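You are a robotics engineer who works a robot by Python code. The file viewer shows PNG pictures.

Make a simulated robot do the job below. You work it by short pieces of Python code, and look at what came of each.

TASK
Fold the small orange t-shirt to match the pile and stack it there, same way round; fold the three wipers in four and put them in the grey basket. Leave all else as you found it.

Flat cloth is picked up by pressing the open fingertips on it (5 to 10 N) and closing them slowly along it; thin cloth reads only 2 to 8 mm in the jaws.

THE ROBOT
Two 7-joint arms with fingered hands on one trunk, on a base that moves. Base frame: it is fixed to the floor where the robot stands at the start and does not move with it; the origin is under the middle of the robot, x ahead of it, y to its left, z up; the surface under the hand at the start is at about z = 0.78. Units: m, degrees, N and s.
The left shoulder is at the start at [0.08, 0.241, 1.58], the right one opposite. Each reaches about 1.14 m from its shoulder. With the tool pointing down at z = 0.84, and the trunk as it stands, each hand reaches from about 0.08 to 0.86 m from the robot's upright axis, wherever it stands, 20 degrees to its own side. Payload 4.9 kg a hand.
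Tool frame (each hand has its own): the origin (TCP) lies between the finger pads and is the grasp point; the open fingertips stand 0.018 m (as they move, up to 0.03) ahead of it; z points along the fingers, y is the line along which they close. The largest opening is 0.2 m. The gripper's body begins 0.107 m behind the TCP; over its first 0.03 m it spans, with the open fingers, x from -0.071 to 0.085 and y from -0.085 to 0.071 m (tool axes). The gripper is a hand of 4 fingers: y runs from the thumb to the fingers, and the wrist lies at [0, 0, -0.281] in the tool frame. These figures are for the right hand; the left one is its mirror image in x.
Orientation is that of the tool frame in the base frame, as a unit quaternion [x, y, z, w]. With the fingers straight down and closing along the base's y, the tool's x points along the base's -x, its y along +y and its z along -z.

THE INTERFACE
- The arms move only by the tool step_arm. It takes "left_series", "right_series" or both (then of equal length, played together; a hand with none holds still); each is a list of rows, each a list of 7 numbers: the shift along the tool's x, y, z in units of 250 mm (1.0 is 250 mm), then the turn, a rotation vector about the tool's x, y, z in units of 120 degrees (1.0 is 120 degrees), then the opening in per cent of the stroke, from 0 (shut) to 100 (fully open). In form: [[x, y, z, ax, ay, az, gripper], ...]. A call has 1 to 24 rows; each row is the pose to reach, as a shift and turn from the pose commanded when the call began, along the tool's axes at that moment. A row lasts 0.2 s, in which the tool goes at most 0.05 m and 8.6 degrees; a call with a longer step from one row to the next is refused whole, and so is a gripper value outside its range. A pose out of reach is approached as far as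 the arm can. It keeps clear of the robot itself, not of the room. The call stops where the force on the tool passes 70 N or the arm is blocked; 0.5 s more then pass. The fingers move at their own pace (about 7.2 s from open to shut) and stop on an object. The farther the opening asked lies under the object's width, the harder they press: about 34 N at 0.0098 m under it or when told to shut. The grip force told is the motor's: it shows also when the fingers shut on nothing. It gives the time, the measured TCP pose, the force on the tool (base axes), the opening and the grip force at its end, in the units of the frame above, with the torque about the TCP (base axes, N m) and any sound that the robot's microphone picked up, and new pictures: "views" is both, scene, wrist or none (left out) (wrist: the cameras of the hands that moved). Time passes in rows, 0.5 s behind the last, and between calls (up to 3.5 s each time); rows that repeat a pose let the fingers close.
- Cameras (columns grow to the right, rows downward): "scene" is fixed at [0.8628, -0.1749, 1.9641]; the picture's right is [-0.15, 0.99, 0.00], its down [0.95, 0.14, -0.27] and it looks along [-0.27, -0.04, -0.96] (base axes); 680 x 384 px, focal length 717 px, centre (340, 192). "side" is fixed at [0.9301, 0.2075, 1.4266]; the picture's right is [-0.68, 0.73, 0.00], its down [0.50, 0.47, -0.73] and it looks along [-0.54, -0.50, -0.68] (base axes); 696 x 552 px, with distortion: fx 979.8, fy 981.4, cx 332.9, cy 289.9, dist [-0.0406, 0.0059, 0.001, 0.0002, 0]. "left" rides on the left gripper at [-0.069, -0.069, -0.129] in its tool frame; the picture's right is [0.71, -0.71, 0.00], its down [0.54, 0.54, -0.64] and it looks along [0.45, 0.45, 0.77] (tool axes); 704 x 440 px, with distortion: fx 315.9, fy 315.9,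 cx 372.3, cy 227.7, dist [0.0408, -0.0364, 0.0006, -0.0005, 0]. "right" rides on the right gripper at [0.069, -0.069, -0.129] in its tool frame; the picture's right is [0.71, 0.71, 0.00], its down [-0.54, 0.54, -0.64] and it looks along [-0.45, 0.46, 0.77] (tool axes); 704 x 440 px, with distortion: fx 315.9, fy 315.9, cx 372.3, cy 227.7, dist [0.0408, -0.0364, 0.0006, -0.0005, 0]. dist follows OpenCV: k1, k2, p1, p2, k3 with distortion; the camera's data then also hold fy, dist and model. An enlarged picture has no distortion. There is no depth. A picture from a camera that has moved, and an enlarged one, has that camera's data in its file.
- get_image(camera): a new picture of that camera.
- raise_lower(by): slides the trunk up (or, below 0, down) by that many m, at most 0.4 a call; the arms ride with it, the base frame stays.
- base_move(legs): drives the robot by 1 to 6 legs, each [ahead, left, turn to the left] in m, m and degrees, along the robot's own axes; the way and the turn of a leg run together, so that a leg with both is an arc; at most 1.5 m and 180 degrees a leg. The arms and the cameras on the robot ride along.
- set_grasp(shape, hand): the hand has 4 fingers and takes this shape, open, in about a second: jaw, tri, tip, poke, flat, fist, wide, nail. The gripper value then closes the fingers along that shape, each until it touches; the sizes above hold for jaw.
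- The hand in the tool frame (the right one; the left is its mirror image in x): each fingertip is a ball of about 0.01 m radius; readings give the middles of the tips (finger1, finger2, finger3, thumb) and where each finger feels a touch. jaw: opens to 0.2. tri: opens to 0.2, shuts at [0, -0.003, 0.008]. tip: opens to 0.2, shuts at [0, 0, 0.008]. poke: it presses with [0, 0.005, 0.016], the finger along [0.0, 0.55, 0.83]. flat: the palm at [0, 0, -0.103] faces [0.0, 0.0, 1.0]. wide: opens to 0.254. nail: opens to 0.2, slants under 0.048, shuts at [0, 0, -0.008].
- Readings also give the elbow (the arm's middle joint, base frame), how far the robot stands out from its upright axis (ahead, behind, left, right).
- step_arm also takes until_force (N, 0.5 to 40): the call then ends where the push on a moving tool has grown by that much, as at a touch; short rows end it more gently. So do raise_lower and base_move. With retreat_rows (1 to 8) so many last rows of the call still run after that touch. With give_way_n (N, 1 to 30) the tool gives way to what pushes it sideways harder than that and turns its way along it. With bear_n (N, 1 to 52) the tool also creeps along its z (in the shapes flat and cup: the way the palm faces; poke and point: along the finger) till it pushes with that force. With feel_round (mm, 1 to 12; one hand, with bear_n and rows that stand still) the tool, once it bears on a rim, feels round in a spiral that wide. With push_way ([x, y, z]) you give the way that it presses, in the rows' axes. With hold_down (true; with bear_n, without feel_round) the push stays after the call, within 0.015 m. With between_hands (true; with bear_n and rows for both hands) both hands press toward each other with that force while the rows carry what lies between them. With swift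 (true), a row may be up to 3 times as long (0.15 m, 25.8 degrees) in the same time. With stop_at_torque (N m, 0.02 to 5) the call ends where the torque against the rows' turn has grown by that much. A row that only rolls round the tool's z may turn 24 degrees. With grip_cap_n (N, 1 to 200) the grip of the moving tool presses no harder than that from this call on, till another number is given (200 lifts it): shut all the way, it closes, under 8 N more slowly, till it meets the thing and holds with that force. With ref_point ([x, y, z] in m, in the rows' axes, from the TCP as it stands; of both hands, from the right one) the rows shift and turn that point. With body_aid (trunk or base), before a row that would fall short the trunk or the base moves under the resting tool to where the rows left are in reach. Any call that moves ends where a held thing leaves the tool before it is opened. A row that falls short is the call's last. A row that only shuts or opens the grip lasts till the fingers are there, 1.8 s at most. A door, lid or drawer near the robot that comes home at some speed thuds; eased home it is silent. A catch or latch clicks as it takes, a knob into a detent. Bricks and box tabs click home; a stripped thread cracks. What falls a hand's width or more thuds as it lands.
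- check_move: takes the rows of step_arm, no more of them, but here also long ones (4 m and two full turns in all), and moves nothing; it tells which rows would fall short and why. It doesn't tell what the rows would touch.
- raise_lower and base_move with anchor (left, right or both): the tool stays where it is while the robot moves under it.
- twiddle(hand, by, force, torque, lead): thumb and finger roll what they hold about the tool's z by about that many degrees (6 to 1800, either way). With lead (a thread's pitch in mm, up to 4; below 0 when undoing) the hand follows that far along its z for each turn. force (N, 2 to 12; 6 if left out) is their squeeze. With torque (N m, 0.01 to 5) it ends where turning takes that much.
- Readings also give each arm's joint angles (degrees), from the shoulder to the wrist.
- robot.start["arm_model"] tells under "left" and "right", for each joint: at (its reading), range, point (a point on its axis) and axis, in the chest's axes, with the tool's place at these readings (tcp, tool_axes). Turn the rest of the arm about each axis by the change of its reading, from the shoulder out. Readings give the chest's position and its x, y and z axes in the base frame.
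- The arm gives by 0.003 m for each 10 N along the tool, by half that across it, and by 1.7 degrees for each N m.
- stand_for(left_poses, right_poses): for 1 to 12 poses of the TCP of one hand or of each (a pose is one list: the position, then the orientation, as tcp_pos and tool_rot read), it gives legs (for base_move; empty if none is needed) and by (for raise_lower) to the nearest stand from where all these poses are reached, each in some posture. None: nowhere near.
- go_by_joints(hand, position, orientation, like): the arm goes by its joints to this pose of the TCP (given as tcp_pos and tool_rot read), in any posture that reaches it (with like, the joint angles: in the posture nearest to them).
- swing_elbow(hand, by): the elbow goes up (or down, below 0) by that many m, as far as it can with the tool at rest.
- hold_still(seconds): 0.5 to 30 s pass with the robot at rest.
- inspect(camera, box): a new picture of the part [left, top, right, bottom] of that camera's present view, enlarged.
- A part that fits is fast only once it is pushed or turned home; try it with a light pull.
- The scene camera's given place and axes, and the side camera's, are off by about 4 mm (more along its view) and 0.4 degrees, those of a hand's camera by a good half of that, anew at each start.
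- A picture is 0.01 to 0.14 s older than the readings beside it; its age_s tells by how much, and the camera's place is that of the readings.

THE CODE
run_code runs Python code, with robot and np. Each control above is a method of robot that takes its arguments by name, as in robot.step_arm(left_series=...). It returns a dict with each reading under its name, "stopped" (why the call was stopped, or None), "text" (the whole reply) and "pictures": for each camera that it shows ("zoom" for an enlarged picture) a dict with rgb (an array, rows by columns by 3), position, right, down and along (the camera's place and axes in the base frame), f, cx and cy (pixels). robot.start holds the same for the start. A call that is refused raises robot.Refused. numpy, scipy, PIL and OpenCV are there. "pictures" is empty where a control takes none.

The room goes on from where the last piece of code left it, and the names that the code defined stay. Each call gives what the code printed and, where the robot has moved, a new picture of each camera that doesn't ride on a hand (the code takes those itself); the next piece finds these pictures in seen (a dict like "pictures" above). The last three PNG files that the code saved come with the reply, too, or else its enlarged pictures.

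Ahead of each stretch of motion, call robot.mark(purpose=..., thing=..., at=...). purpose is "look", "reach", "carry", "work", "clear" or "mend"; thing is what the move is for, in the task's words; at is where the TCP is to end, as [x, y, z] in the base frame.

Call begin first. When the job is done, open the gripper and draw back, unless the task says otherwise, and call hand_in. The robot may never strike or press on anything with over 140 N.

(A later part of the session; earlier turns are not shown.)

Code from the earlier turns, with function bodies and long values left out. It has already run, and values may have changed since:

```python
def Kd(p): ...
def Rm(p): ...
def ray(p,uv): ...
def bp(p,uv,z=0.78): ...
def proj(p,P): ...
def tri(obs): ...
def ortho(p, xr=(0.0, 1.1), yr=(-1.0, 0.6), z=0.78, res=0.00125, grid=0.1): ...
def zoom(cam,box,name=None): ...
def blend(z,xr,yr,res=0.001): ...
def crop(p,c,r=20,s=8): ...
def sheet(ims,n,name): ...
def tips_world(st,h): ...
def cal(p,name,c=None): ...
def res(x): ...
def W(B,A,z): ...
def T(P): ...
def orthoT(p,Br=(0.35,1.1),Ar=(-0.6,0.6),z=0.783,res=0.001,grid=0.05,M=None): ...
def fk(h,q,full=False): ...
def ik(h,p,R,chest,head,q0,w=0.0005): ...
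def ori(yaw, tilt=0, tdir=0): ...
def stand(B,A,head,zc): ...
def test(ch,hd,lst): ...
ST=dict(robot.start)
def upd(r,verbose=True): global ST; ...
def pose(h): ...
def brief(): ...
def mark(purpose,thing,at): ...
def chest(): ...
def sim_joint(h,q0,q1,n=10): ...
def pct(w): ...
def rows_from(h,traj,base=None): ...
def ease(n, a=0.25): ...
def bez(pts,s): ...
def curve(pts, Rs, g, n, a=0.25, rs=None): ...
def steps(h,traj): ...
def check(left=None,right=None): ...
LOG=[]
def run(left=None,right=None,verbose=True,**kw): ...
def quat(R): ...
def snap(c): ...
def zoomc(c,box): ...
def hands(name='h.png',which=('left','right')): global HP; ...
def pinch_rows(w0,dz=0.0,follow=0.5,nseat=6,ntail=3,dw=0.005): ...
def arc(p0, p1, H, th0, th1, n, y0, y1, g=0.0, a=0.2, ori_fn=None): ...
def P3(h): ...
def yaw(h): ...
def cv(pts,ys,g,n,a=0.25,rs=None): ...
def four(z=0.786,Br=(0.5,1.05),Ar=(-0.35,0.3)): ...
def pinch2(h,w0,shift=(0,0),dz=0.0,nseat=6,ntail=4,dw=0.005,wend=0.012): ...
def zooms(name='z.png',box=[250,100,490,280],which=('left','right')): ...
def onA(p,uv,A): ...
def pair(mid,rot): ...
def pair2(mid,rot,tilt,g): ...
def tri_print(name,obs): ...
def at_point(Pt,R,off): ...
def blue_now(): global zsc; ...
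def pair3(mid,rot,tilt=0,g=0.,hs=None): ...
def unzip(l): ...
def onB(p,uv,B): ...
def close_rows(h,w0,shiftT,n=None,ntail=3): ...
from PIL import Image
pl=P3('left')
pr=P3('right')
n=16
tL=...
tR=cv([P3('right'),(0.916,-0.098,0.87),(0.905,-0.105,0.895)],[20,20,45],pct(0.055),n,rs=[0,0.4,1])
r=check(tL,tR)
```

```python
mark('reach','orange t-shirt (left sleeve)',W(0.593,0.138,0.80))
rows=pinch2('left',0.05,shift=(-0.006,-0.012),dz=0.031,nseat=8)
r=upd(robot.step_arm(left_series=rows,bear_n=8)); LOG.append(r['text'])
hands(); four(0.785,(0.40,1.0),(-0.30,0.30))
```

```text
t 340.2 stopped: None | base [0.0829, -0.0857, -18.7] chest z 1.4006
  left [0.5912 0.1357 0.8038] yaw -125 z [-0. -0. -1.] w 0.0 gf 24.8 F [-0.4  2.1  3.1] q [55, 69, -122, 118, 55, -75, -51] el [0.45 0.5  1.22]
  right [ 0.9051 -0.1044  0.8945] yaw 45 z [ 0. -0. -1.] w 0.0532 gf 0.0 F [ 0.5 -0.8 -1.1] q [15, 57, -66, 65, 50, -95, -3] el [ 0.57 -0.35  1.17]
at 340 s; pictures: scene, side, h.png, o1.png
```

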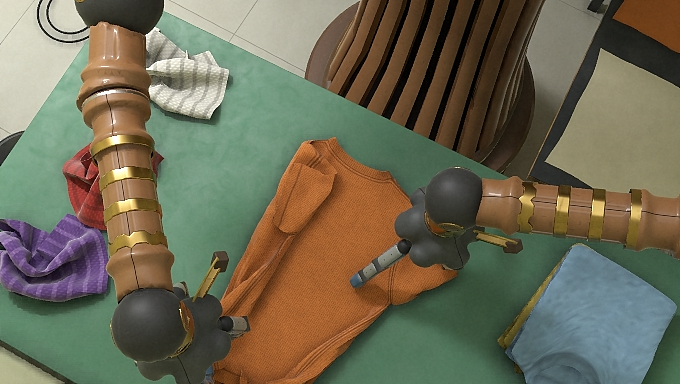

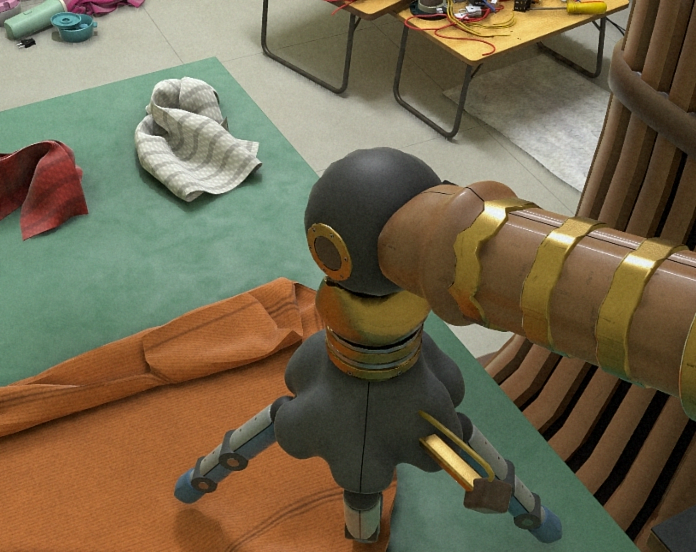

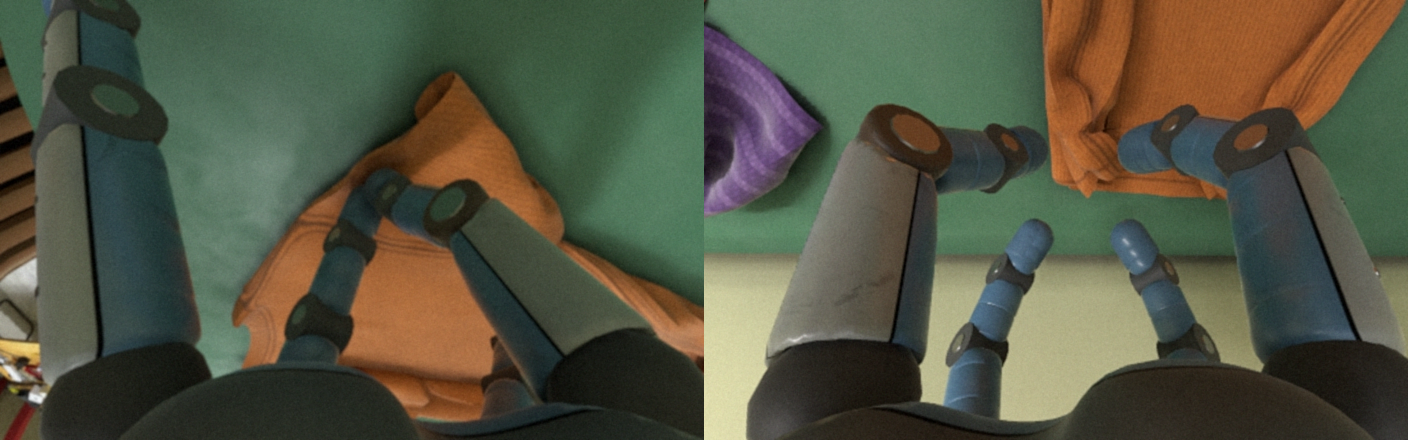

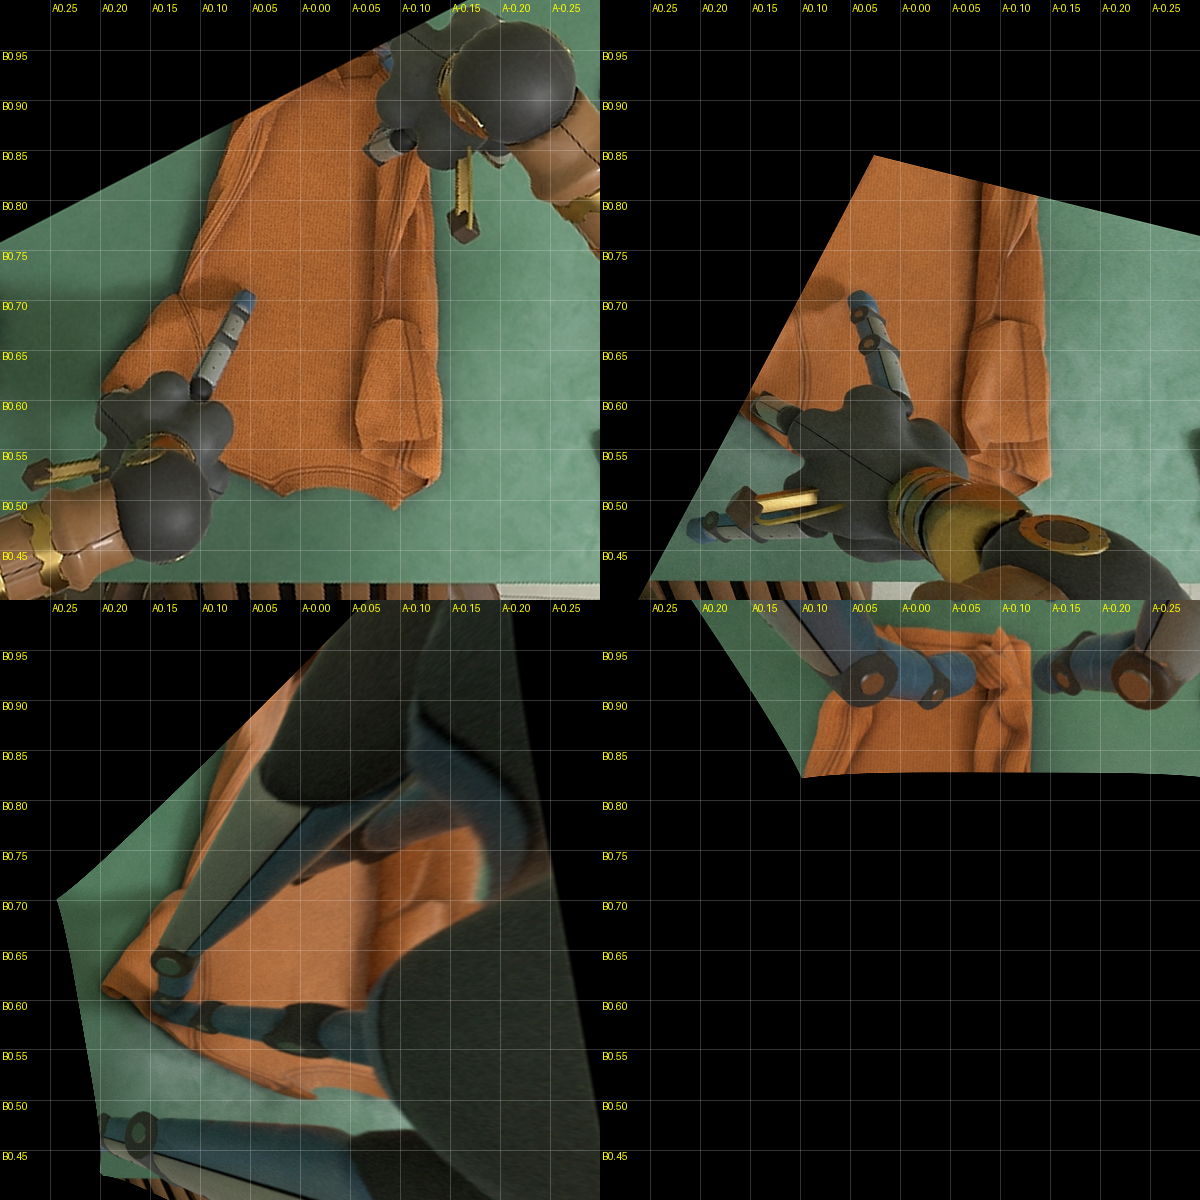

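```python
print(LOG[-1][:1500])
mark('mend','orange t-shirt (left sleeve)',W(0.595,0.14,0.797))
tL=cv([P3('left'),(0.595,0.142,0.812),(0.600,0.148,0.808)],[-125,-125],pct(0.05),9)
run(left=tL,verbose=False)
rows=[[0,0,min(1,(k+1)/3)*0.008/0.25,0,0,0,pct(0.05)] for k in range(6)]
r=upd(robot.step_arm(left_series=rows,bear_n=9)); LOG.append(r['text'])
```

```text
time: 340.2
left_tcp_pos: [0.6032, -0.0642, 0.8038]
left_tool_rot: [0.891, -0.455, -0.002, 0.001]
left_wrist_force: [0.3, 2.1, 3.1]
left_mean force: [1.06, 1.52, 1.29]
left_wrist_torque: [-0.24, 0.27, 0.17]
left_gripper_width: 0.0
left_gripper_force: 24.8
left_shape: tip
left_fingertips: [[-0.1315, -0.0002, -0.0007], [0.0001, 0.0065, 0.0111], [0.1344, 0.0004, -0.0024], [-0.0002, -0.0075, 0.0099]]
left_joint angles: [54.8, 68.6, -121.8, 118.2, 55.0, -74.8, -51.2]
left_elbow: [0.585, 0.33, 1.217]
right_tcp_pos: [0.8218, -0.3934, 0.8945]
right_tool_rot: [0.531, 0.847, -0.001, 0.002]
right_wrist_force: [0.2, -0.9, -1.1]
right_mean force: [0.2, -0.9, -1.02]
right_wrist_torque: [0.33, 0.4, -0.08]
right_gripper_width: 0.0532
right_gripper_force: 0.0
right_shape: jaw
right_fingertips: [[0.0374, 0.0002, 0.0076], [0.0002, 0.0371, 0.0077], [-0.0374, 0.0007, 0.01], [0.0004, -0.0372, 0.0087]]
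right_joint angles: [14.9, 56.9, -65.6, 65.1, 49.5, -94.6, -3.4]
right_elbow: [0.421, -0.52, 1.171]
left joints allow a turn about the tool's z of: [140.0, -280.0]
trunk travel left (down, up): [-0.419, 0.421]
robot x, y, heading: [0.0829, -0.0857, -18.7]
stands out: [0.87, 0.3, 0.63, 0.4]
chest position: [0.0885, -0.086, 1.4006]
chest axes: [[0.9475, -0.3196, -0.0046], [0.3196, 0.9475, -0.0009], [0.0047, -0.0006, 1.0]]
t 343.6 stopped: None | base [0.0829, -0.0857, -18.7] chest z 1.4005
  left [0.6006 0.1488 0.8013] yaw -125 z [ 0.01  0.01 -1.  ] w 0.0504 gf 0.0 F [-0.1  0.7 10.2] q [56, 69, -122, 117, 55, -74, -52] el [0.44 0.51 1.22]
  right [ 0.9052 -0.1044  0.8944] yaw 45 z [ 0. -0. -1.] w 0.0532 gf 0.0 F [ 0.9 -0.7 -0.9] q [15, 57, -66, 65, 50, -95, -3] el [ 0.57 -0.35  1.17]
at 344 s; pictures: scene, side
```

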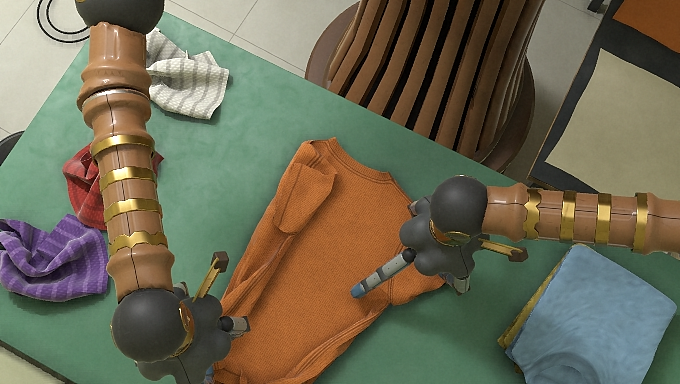

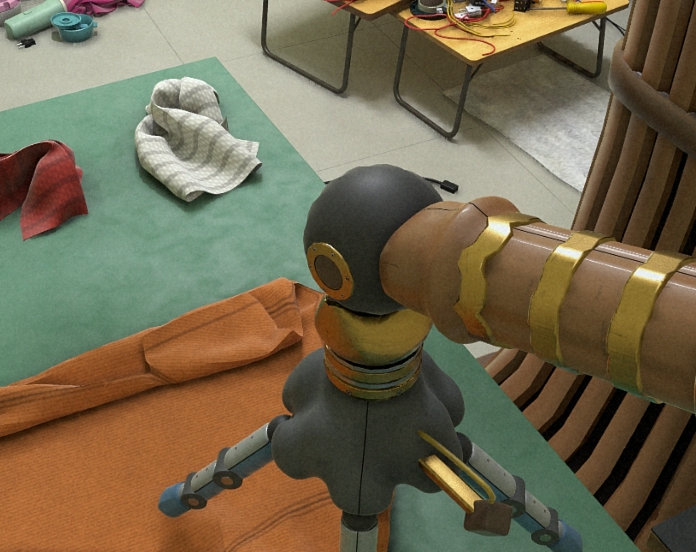

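```python
rows=pinch2('left',0.05,shift=(-0.006,-0.012),dz=0.0,nseat=2)
for k,rw in enumerate(rows): rw[2]=min(1,k/8)*0.002/0.25
r=upd(robot.step_arm(left_series=rows,bear_n=9)); LOG.append(r['text'])
hands()
```

```text
t 347.0 stopped: None | base [0.0829, -0.0857, -18.7] chest z 1.4005
  left [0.5952 0.1368 0.7962] yaw -125 z [ 0.01  0.   -1.  ] w 0.0112 gf 24.6 F [1.5 3.  9.4] q [55, 68, -122, 117, 54, -74, -51] el [0.45 0.5  1.21]
  right [ 0.9052 -0.1044  0.8945] yaw 45 z [ 0. -0. -1.] w 0.0532 gf 0.1 F [ 0.6 -0.3 -1. ] q [15, 57, -66, 65, 50, -95, -3] el [ 0.57 -0.35  1.17]
at 348 s; pictures: scene, side, h.png
```

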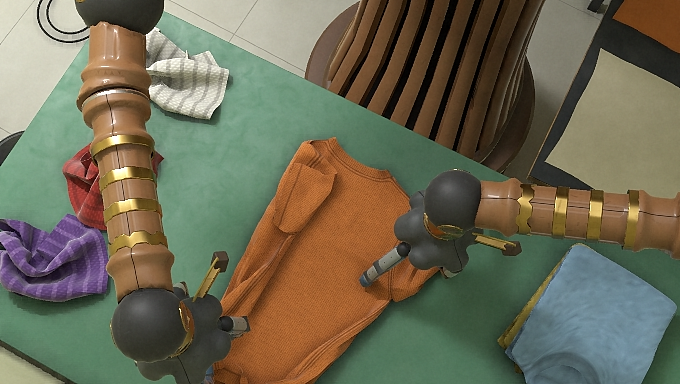

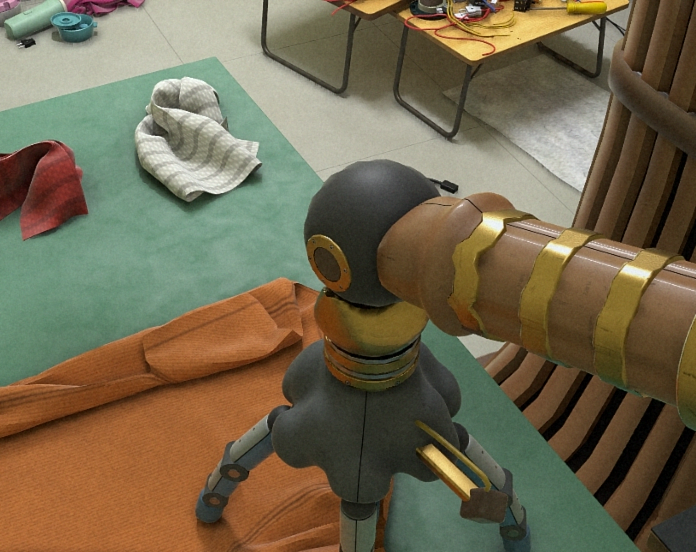

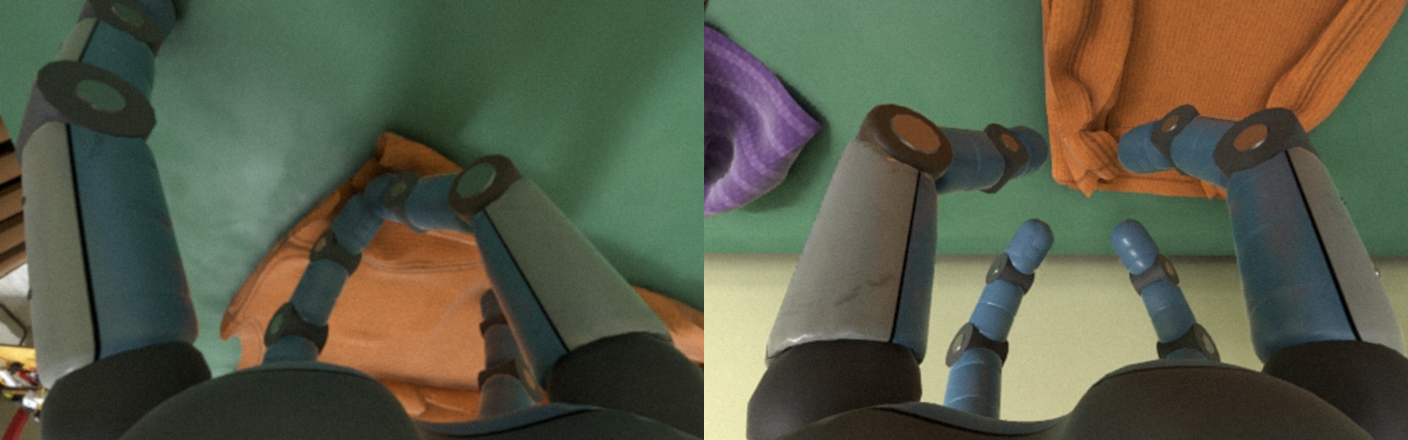

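```python
mark('work','orange t-shirt (fold left side in)',W(0.585,-0.022,0.826))
tL=arc(P3('left'),(0.583,-0.022,0.826),0.064,0,180,20,-125,-110)
r=check(tL)
if 'every row' in r['text']: run(tL)
hands(); four(0.785,(0.40,1.0),(-0.30,0.30))
```

```text
left max step (np.float64(0.0152), np.float64(1.4))
every row is in reach
left fingertips at the last pose, as now bent (base frame): [[0.453, -0.138, 0.817], [0.539, -0.215, 0.82], [0.635, -0.285, 0.816], [0.548, -0.205, 0.82]]
t 349.5 stopped: stopped in row 5 (left hand): the held thing left the tool; the commanded pose is now the measured one | base [0.0829, -0.0857, -18.7] chest z 1.4005
  left [0.5928 0.1211 0.8334] yaw -123 z [-0. -0. -1.] w 0.0027 gf 0.1 F [0.6 0.  1.2] q [54, 69, -119, 121, 57, -78, -48] el [0.45 0.5  1.22]
  right [ 0.9054 -0.1045  0.8944] yaw 45 z [ 0. -0. -1.] w 0.0532 gf 0.0 F [ 0.6 -0.3 -0.9] q [15, 57, -66, 65, 50, -95, -3] el [ 0.57 -0.35  1.17]
at 349 s; pictures: scene, side, h.png, o1.png
```

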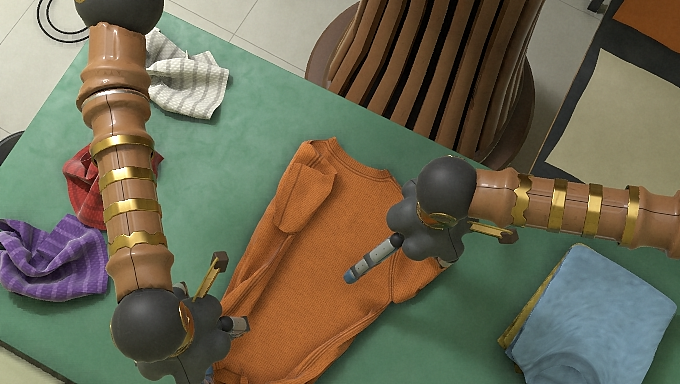

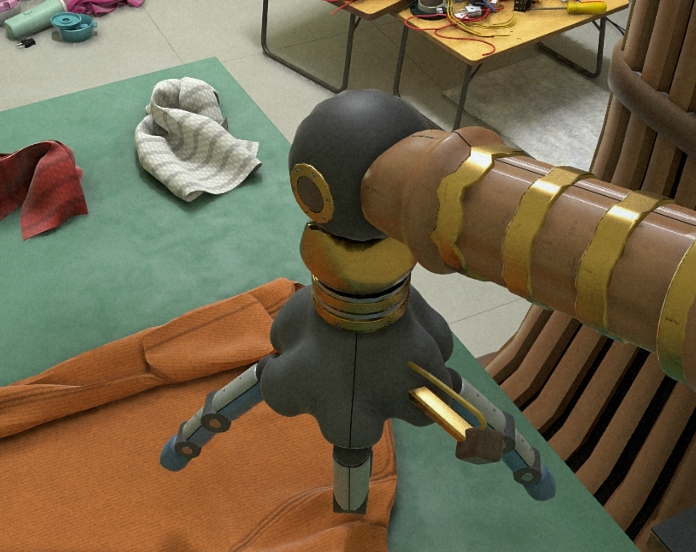

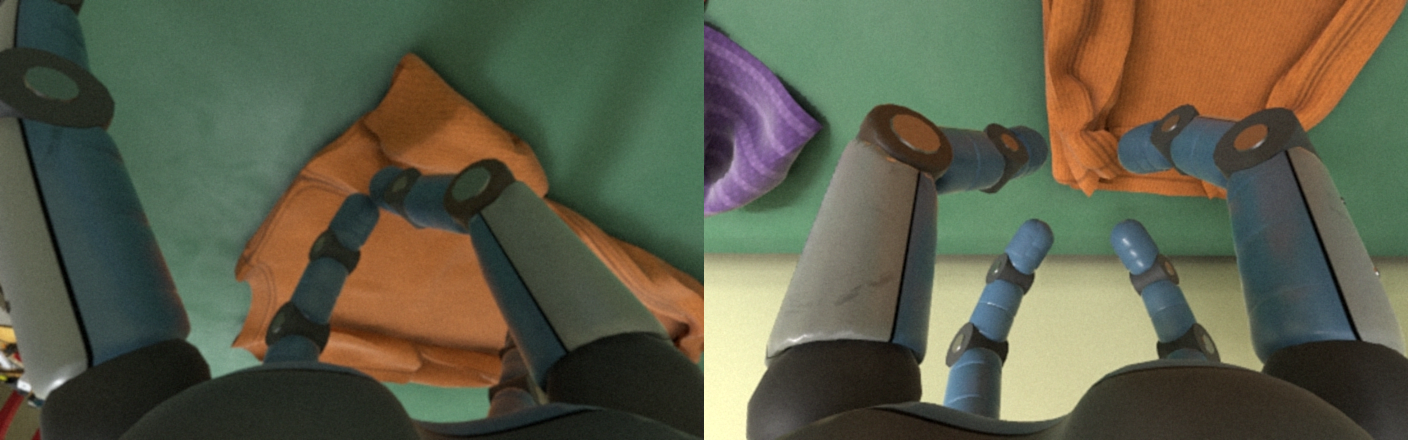

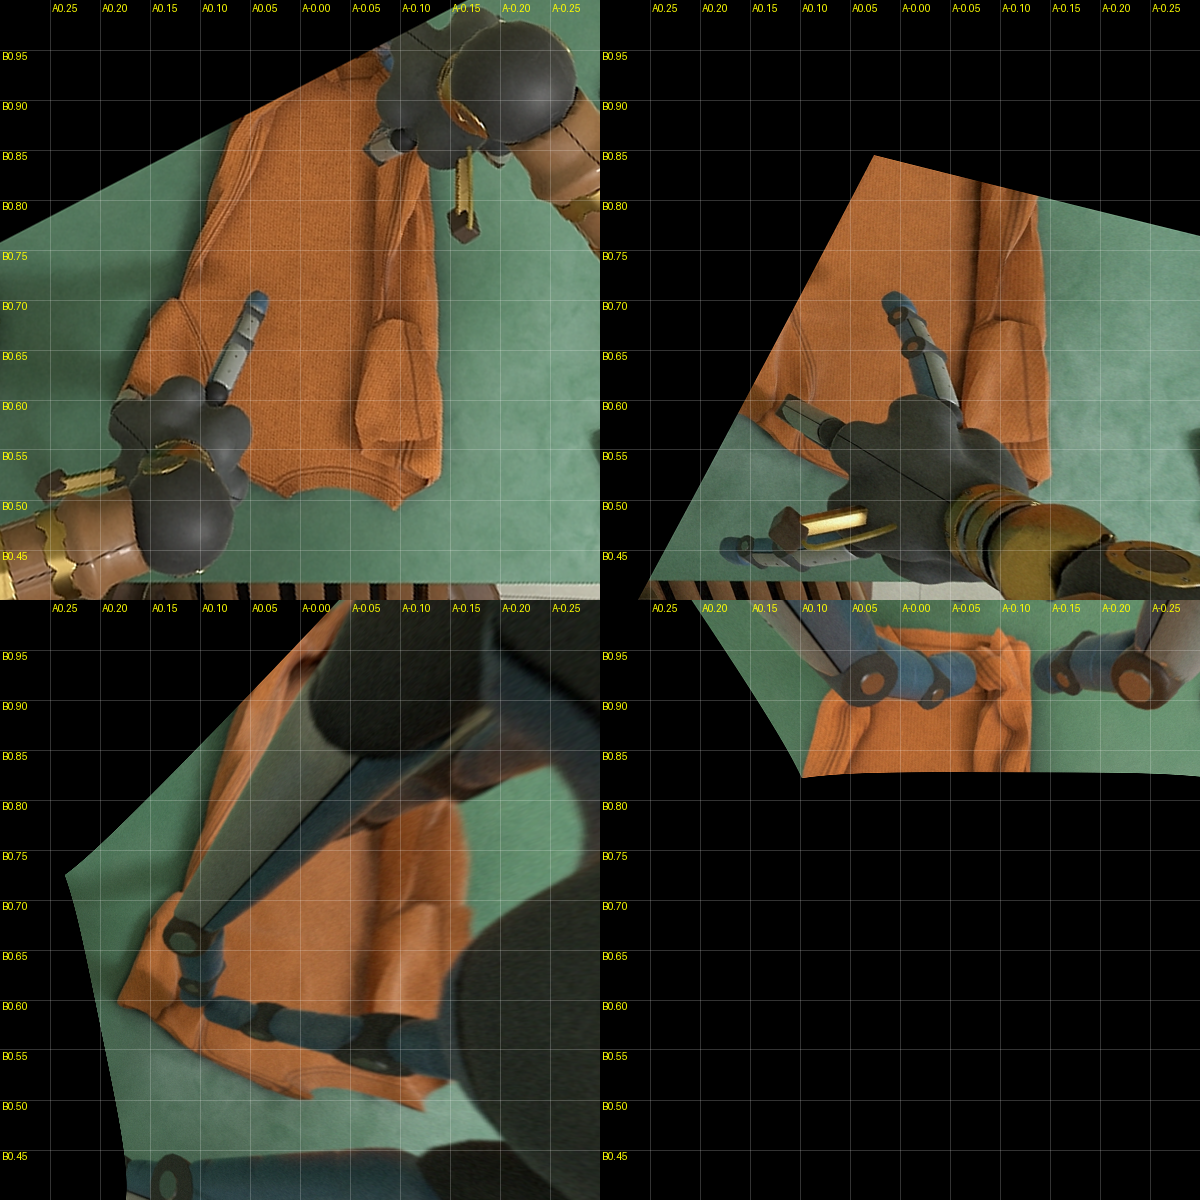

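```python
z4=zoomc('left',[220,20,620,270]); Image.fromarray(z4['rgb']).save('z1.png')
o=orthoT(z4,(0.50,0.76),(0.02,0.24),0.788,0.0003,0.02); o.save('o2.png')
```

```text
at 349 s; pictures: z1.png, o2.png
```

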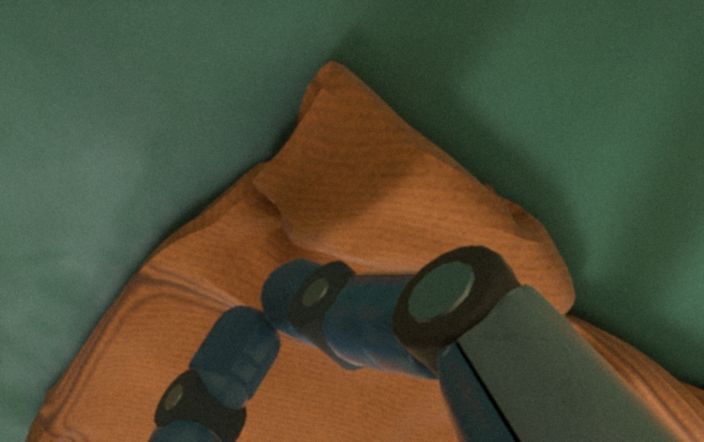

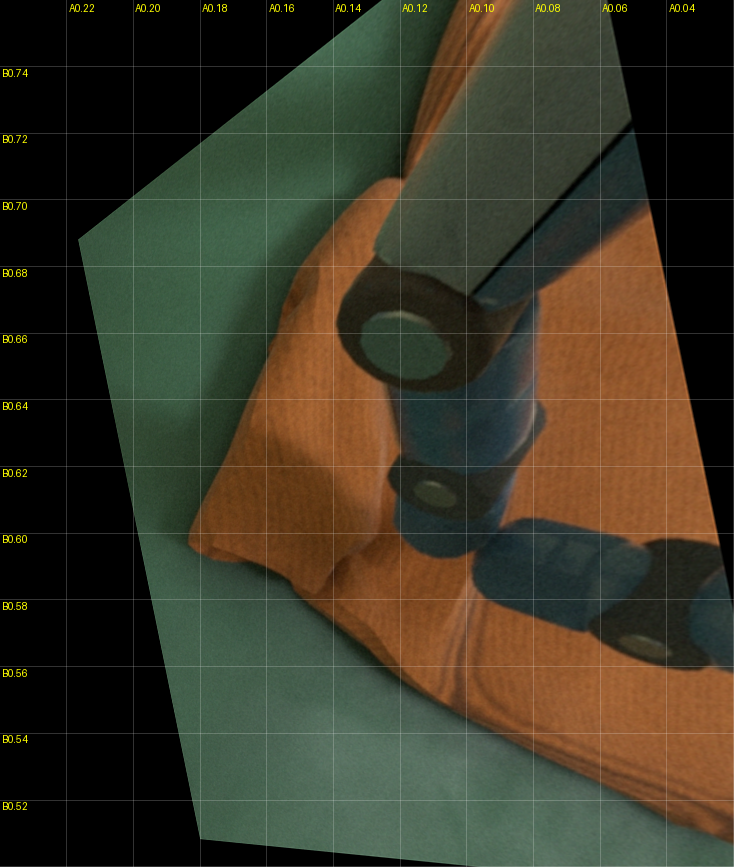

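```python
mark('mend','orange t-shirt (left sleeve)',W(0.624,0.127,0.797))
tL=cv([P3('left'),(0.615,0.135,0.84),(0.627,0.139,0.83),(0.627,0.139,0.806)],[-123,-112],pct(0.062),14)
run(left=tL,verbose=False)
rows=[[0,0,min(1,(k+1)/3)*0.008/0.25,0,0,0,pct(0.062)] for k in range(5)]
r=upd(robot.step_arm(left_series=rows,bear_n=9)); LOG.append(r['text'])
if ST['left_wrist_force'][2]>6:
    rows=pinch2('left',0.062,shift=(-0.005,-0.013),dz=0.0,nseat=1)
    for k,rw in enumerate(rows): rw[2]=min(1,k/8)*0.002/0.25
    r=upd(robot.step_arm(left_series=rows,bear_n=9)); LOG.append(r['text'])
hands()
```

```text
t 353.9 stopped: None | base [0.0829, -0.0857, -18.7] chest z 1.4005
  left [0.6266 0.1379 0.7998] yaw -112 z [-0. -0. -1.] w 0.0622 gf 0.0 F [0.7 1.2 8.2] q [54, 66, -118, 113, 56, -76, -44] el [0.44 0.49 1.2 ]
  right [ 0.9051 -0.1045  0.8943] yaw 45 z [ 0. -0. -1.] w 0.0532 gf 0.0 F [-0.3 -0.2 -0.5] q [15, 57, -66, 65, 50, -95, -3] el [ 0.57 -0.35  1.17]
t 357.8 stopped: None | base [0.0829, -0.0857, -18.7] chest z 1.4005
  left [0.6228 0.1272 0.7956] yaw -112 z [ 0.  0. -1.] w 0.0169 gf 25.0 F [2.2 2.8 8.9] q [53, 65, -118, 113, 55, -77, -42] el [0.45 0.49 1.19]
  right [ 0.9052 -0.1044  0.8945] yaw 45 z [ 0. -0. -1.] w 0.0532 gf 0.2 F [-0.3 -0.4 -0.4] q [15, 57, -66, 65, 50, -95, -3] el [ 0.57 -0.35  1.17]
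at 358 s; pictures: scene, side, h.png
```

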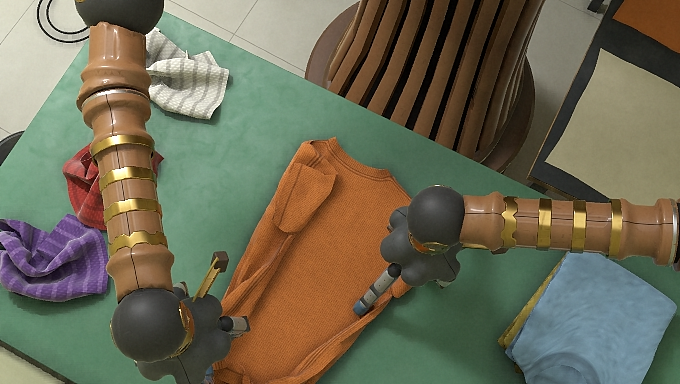

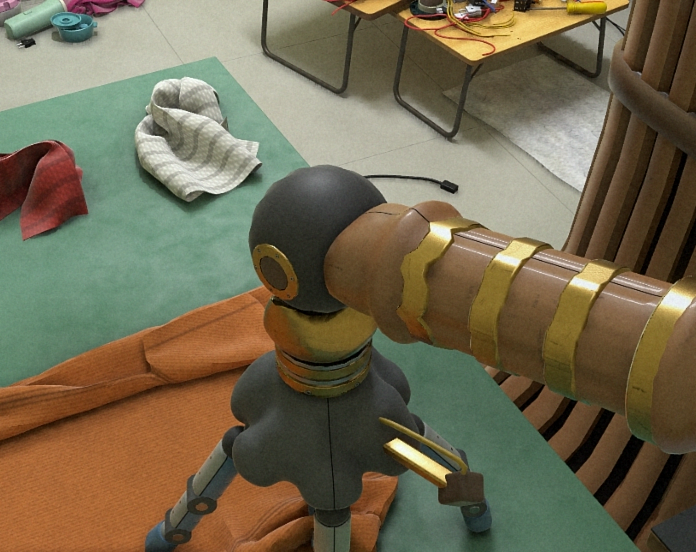

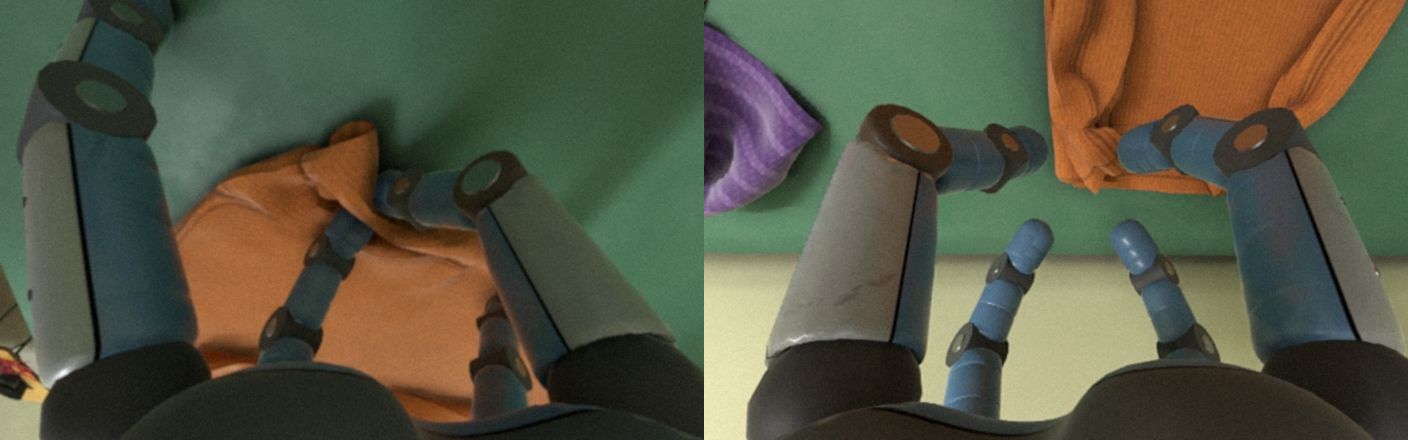

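```python
mark('work','orange t-shirt (fold left side in)',W(0.612,-0.008,0.826))
tL=arc(P3('left'),(0.612,-0.008,0.826),0.055,0,180,20,-112,-104)
r=check(tL)
if 'every row' in r['text']: run(tL)
hands(); four(0.785,(0.40,1.0),(-0.30,0.30))
```

```text
left max step (np.float64(0.0131), np.float64(0.7))
every row is in reach
left fingertips at the last pose, as now bent (base frame): [[0.478, -0.144, 0.817], [0.569, -0.217, 0.82], [0.678, -0.274, 0.819], [0.58, -0.2, 0.819]]
t 362.8 stopped: None | base [0.0829, -0.0857, -18.7] chest z 1.4001
  left [ 0.6114 -0.0091  0.8238] yaw -104 z [-0.  0. -1.] w 0.0169 gf 25.2 F [-1.  -0.5  1. ] q [37, 60, -109, 112, 54, -86, -23] el [0.51 0.39 1.16]
  right [ 0.9054 -0.1049  0.8943] yaw 45 z [ 0. -0. -1.] w 0.0532 gf 0.1 F [-0.3 -0.3 -0.6] q [15, 57, -66, 65, 50, -95, -3] el [ 0.57 -0.35  1.17]
at 363 s; pictures: scene, side, h.png, o1.png
```

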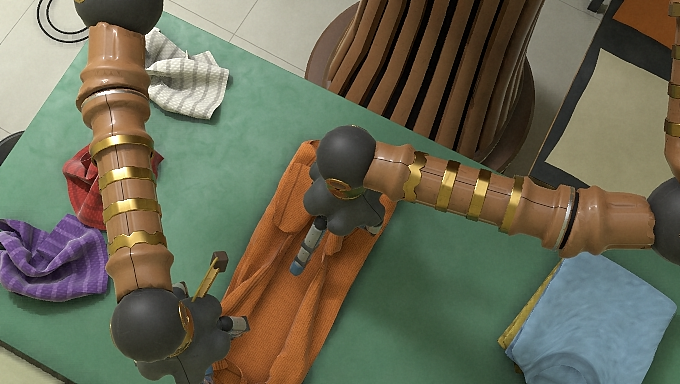

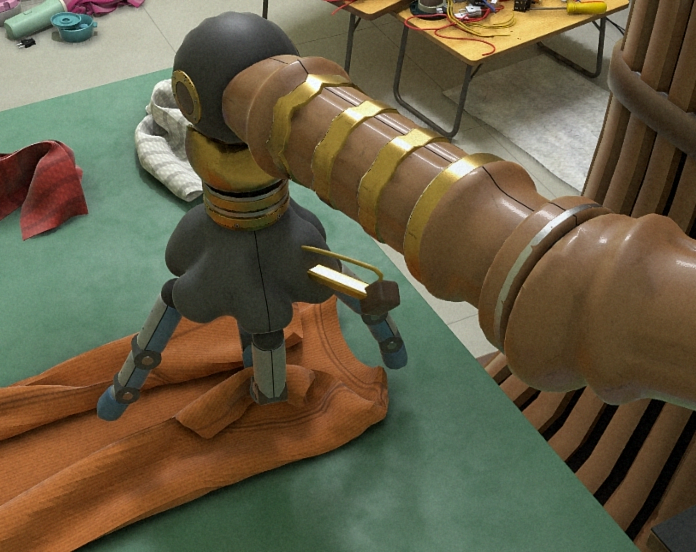

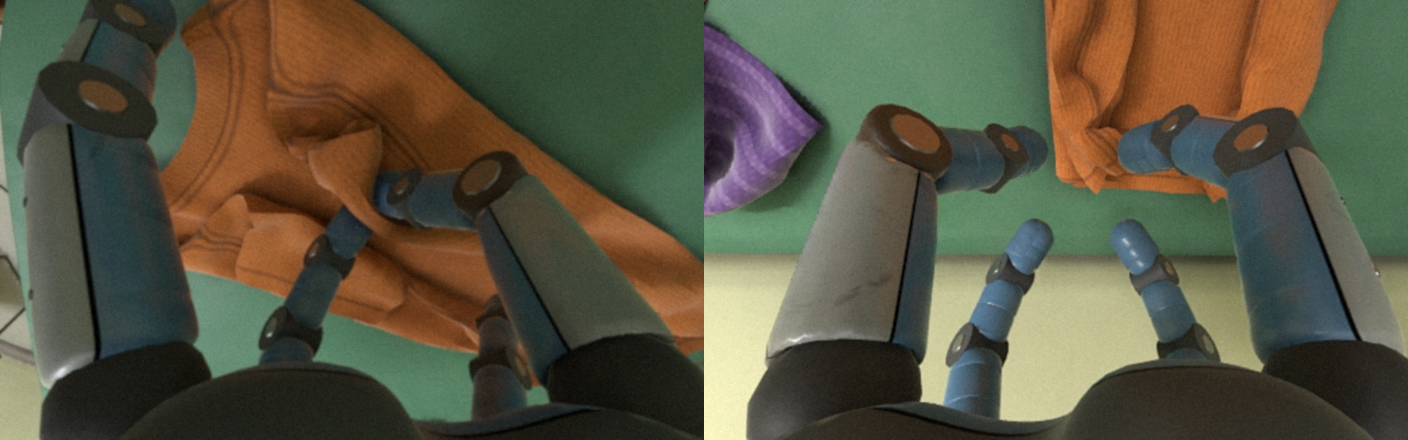

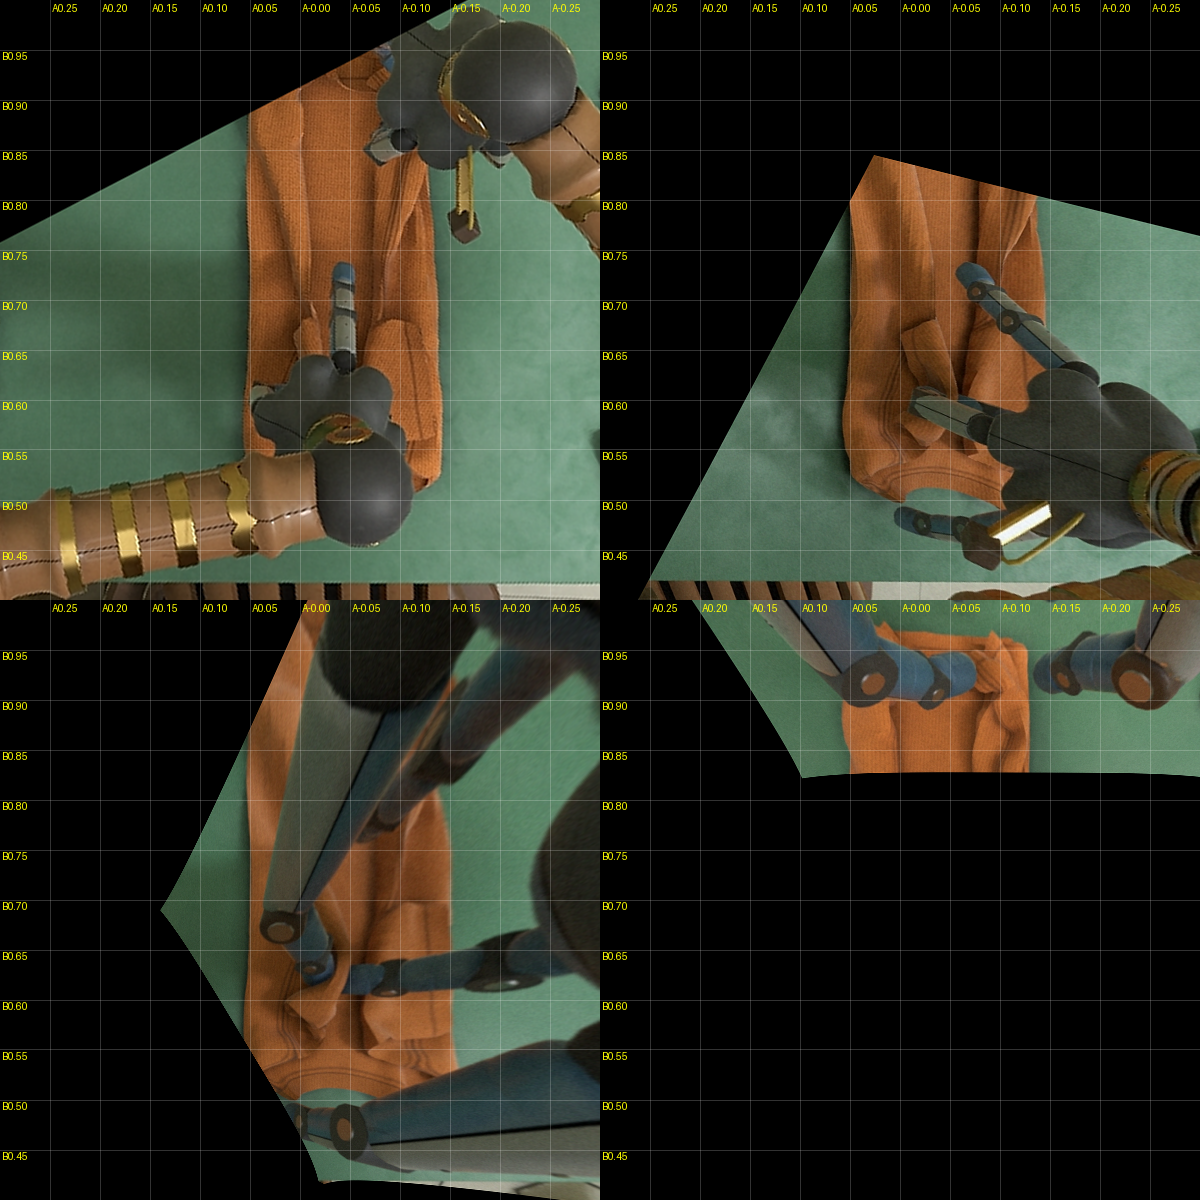

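```python
mark('clear','orange t-shirt (left side)',W(0.66,0.02,0.90))
tL=cv([P3('left'),(0.611,-0.008,0.816)],[-104,-104],0.,2)
for k in range(1,7): tL.append((W(0.611,-0.008,0.816+0.001*k),ori(-104),pct(0.042)))
tL+=curve([W(0.611,-0.008,0.822),W(0.611,-0.006,0.88),W(0.66,0.03,0.90)],[ori(-104),ori(-104),ori(-115)],pct(0.06),8)
run(left=tL,verbose=False)
mark('reach','orange t-shirt (hem corners)',W(0.935,0.035,0.86))
r=upd(robot.set_grasp(shape='jaw',hand='left'),False)
RL=ori(-135,8,90); RR=ori(135,8,-90); n=24
tL=cv([P3('left'),(0.80,0.09,0.91),(0.92,0.07,0.90),(0.932,0.042,0.86)],[yaw('left'),RL],pct(0.065),n)
tR=cv([P3('right'),(0.925,-0.15,0.895),(0.932,-0.112,0.86)],[45,RR,RR],pct(0.065),n,rs=[0,0.75,1])
r=check(tL,tR)
if 'every row' in r['text'] and steps('right',tR)[1]<8.6: run(tL,tR)
hands(); four(0.785,(0.40,1.03),(-0.30,0.30))
```

```text
left max step (np.float64(0.015), np.float64(1.1))
right max step (np.float64(0.0034), np.float64(6.1))
every row is in reach
left fingertips at the last pose, as now bent (base frame): [[0.846, -0.166, 0.841], [0.797, -0.312, 0.863], [0.943, -0.364, 0.863], [0.994, -0.218, 0.842]]
right fingertips at the last pose, as now bent (base frame): [[0.812, -0.425, 0.849], [0.829, -0.376, 0.856], [0.878, -0.393, 0.855], [0.861, -0.442, 0.848]]
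t 373.5 stopped: None | base [0.0829, -0.0857, -18.7] chest z 1.3997
  left [0.9324 0.0414 0.8598] yaw -135 z [-0.   -0.14 -0.99] w 0.0653 gf 0.1 F [0.1 0.3 0.1] q [21, 69, -92, 58, 80, -73, -98] el [0.59 0.3  1.24]
  right [ 0.932  -0.1124  0.8605] yaw 135 z [ 0.    0.14 -0.99] w 0.0628 gf 0.1 F [-0.1 -0.4 -1.3] q [17, 60, -73, 57, 63, -82, -98] el [ 0.58 -0.37  1.19]
at 373 s; pictures: scene, side, h.png, o1.png
```

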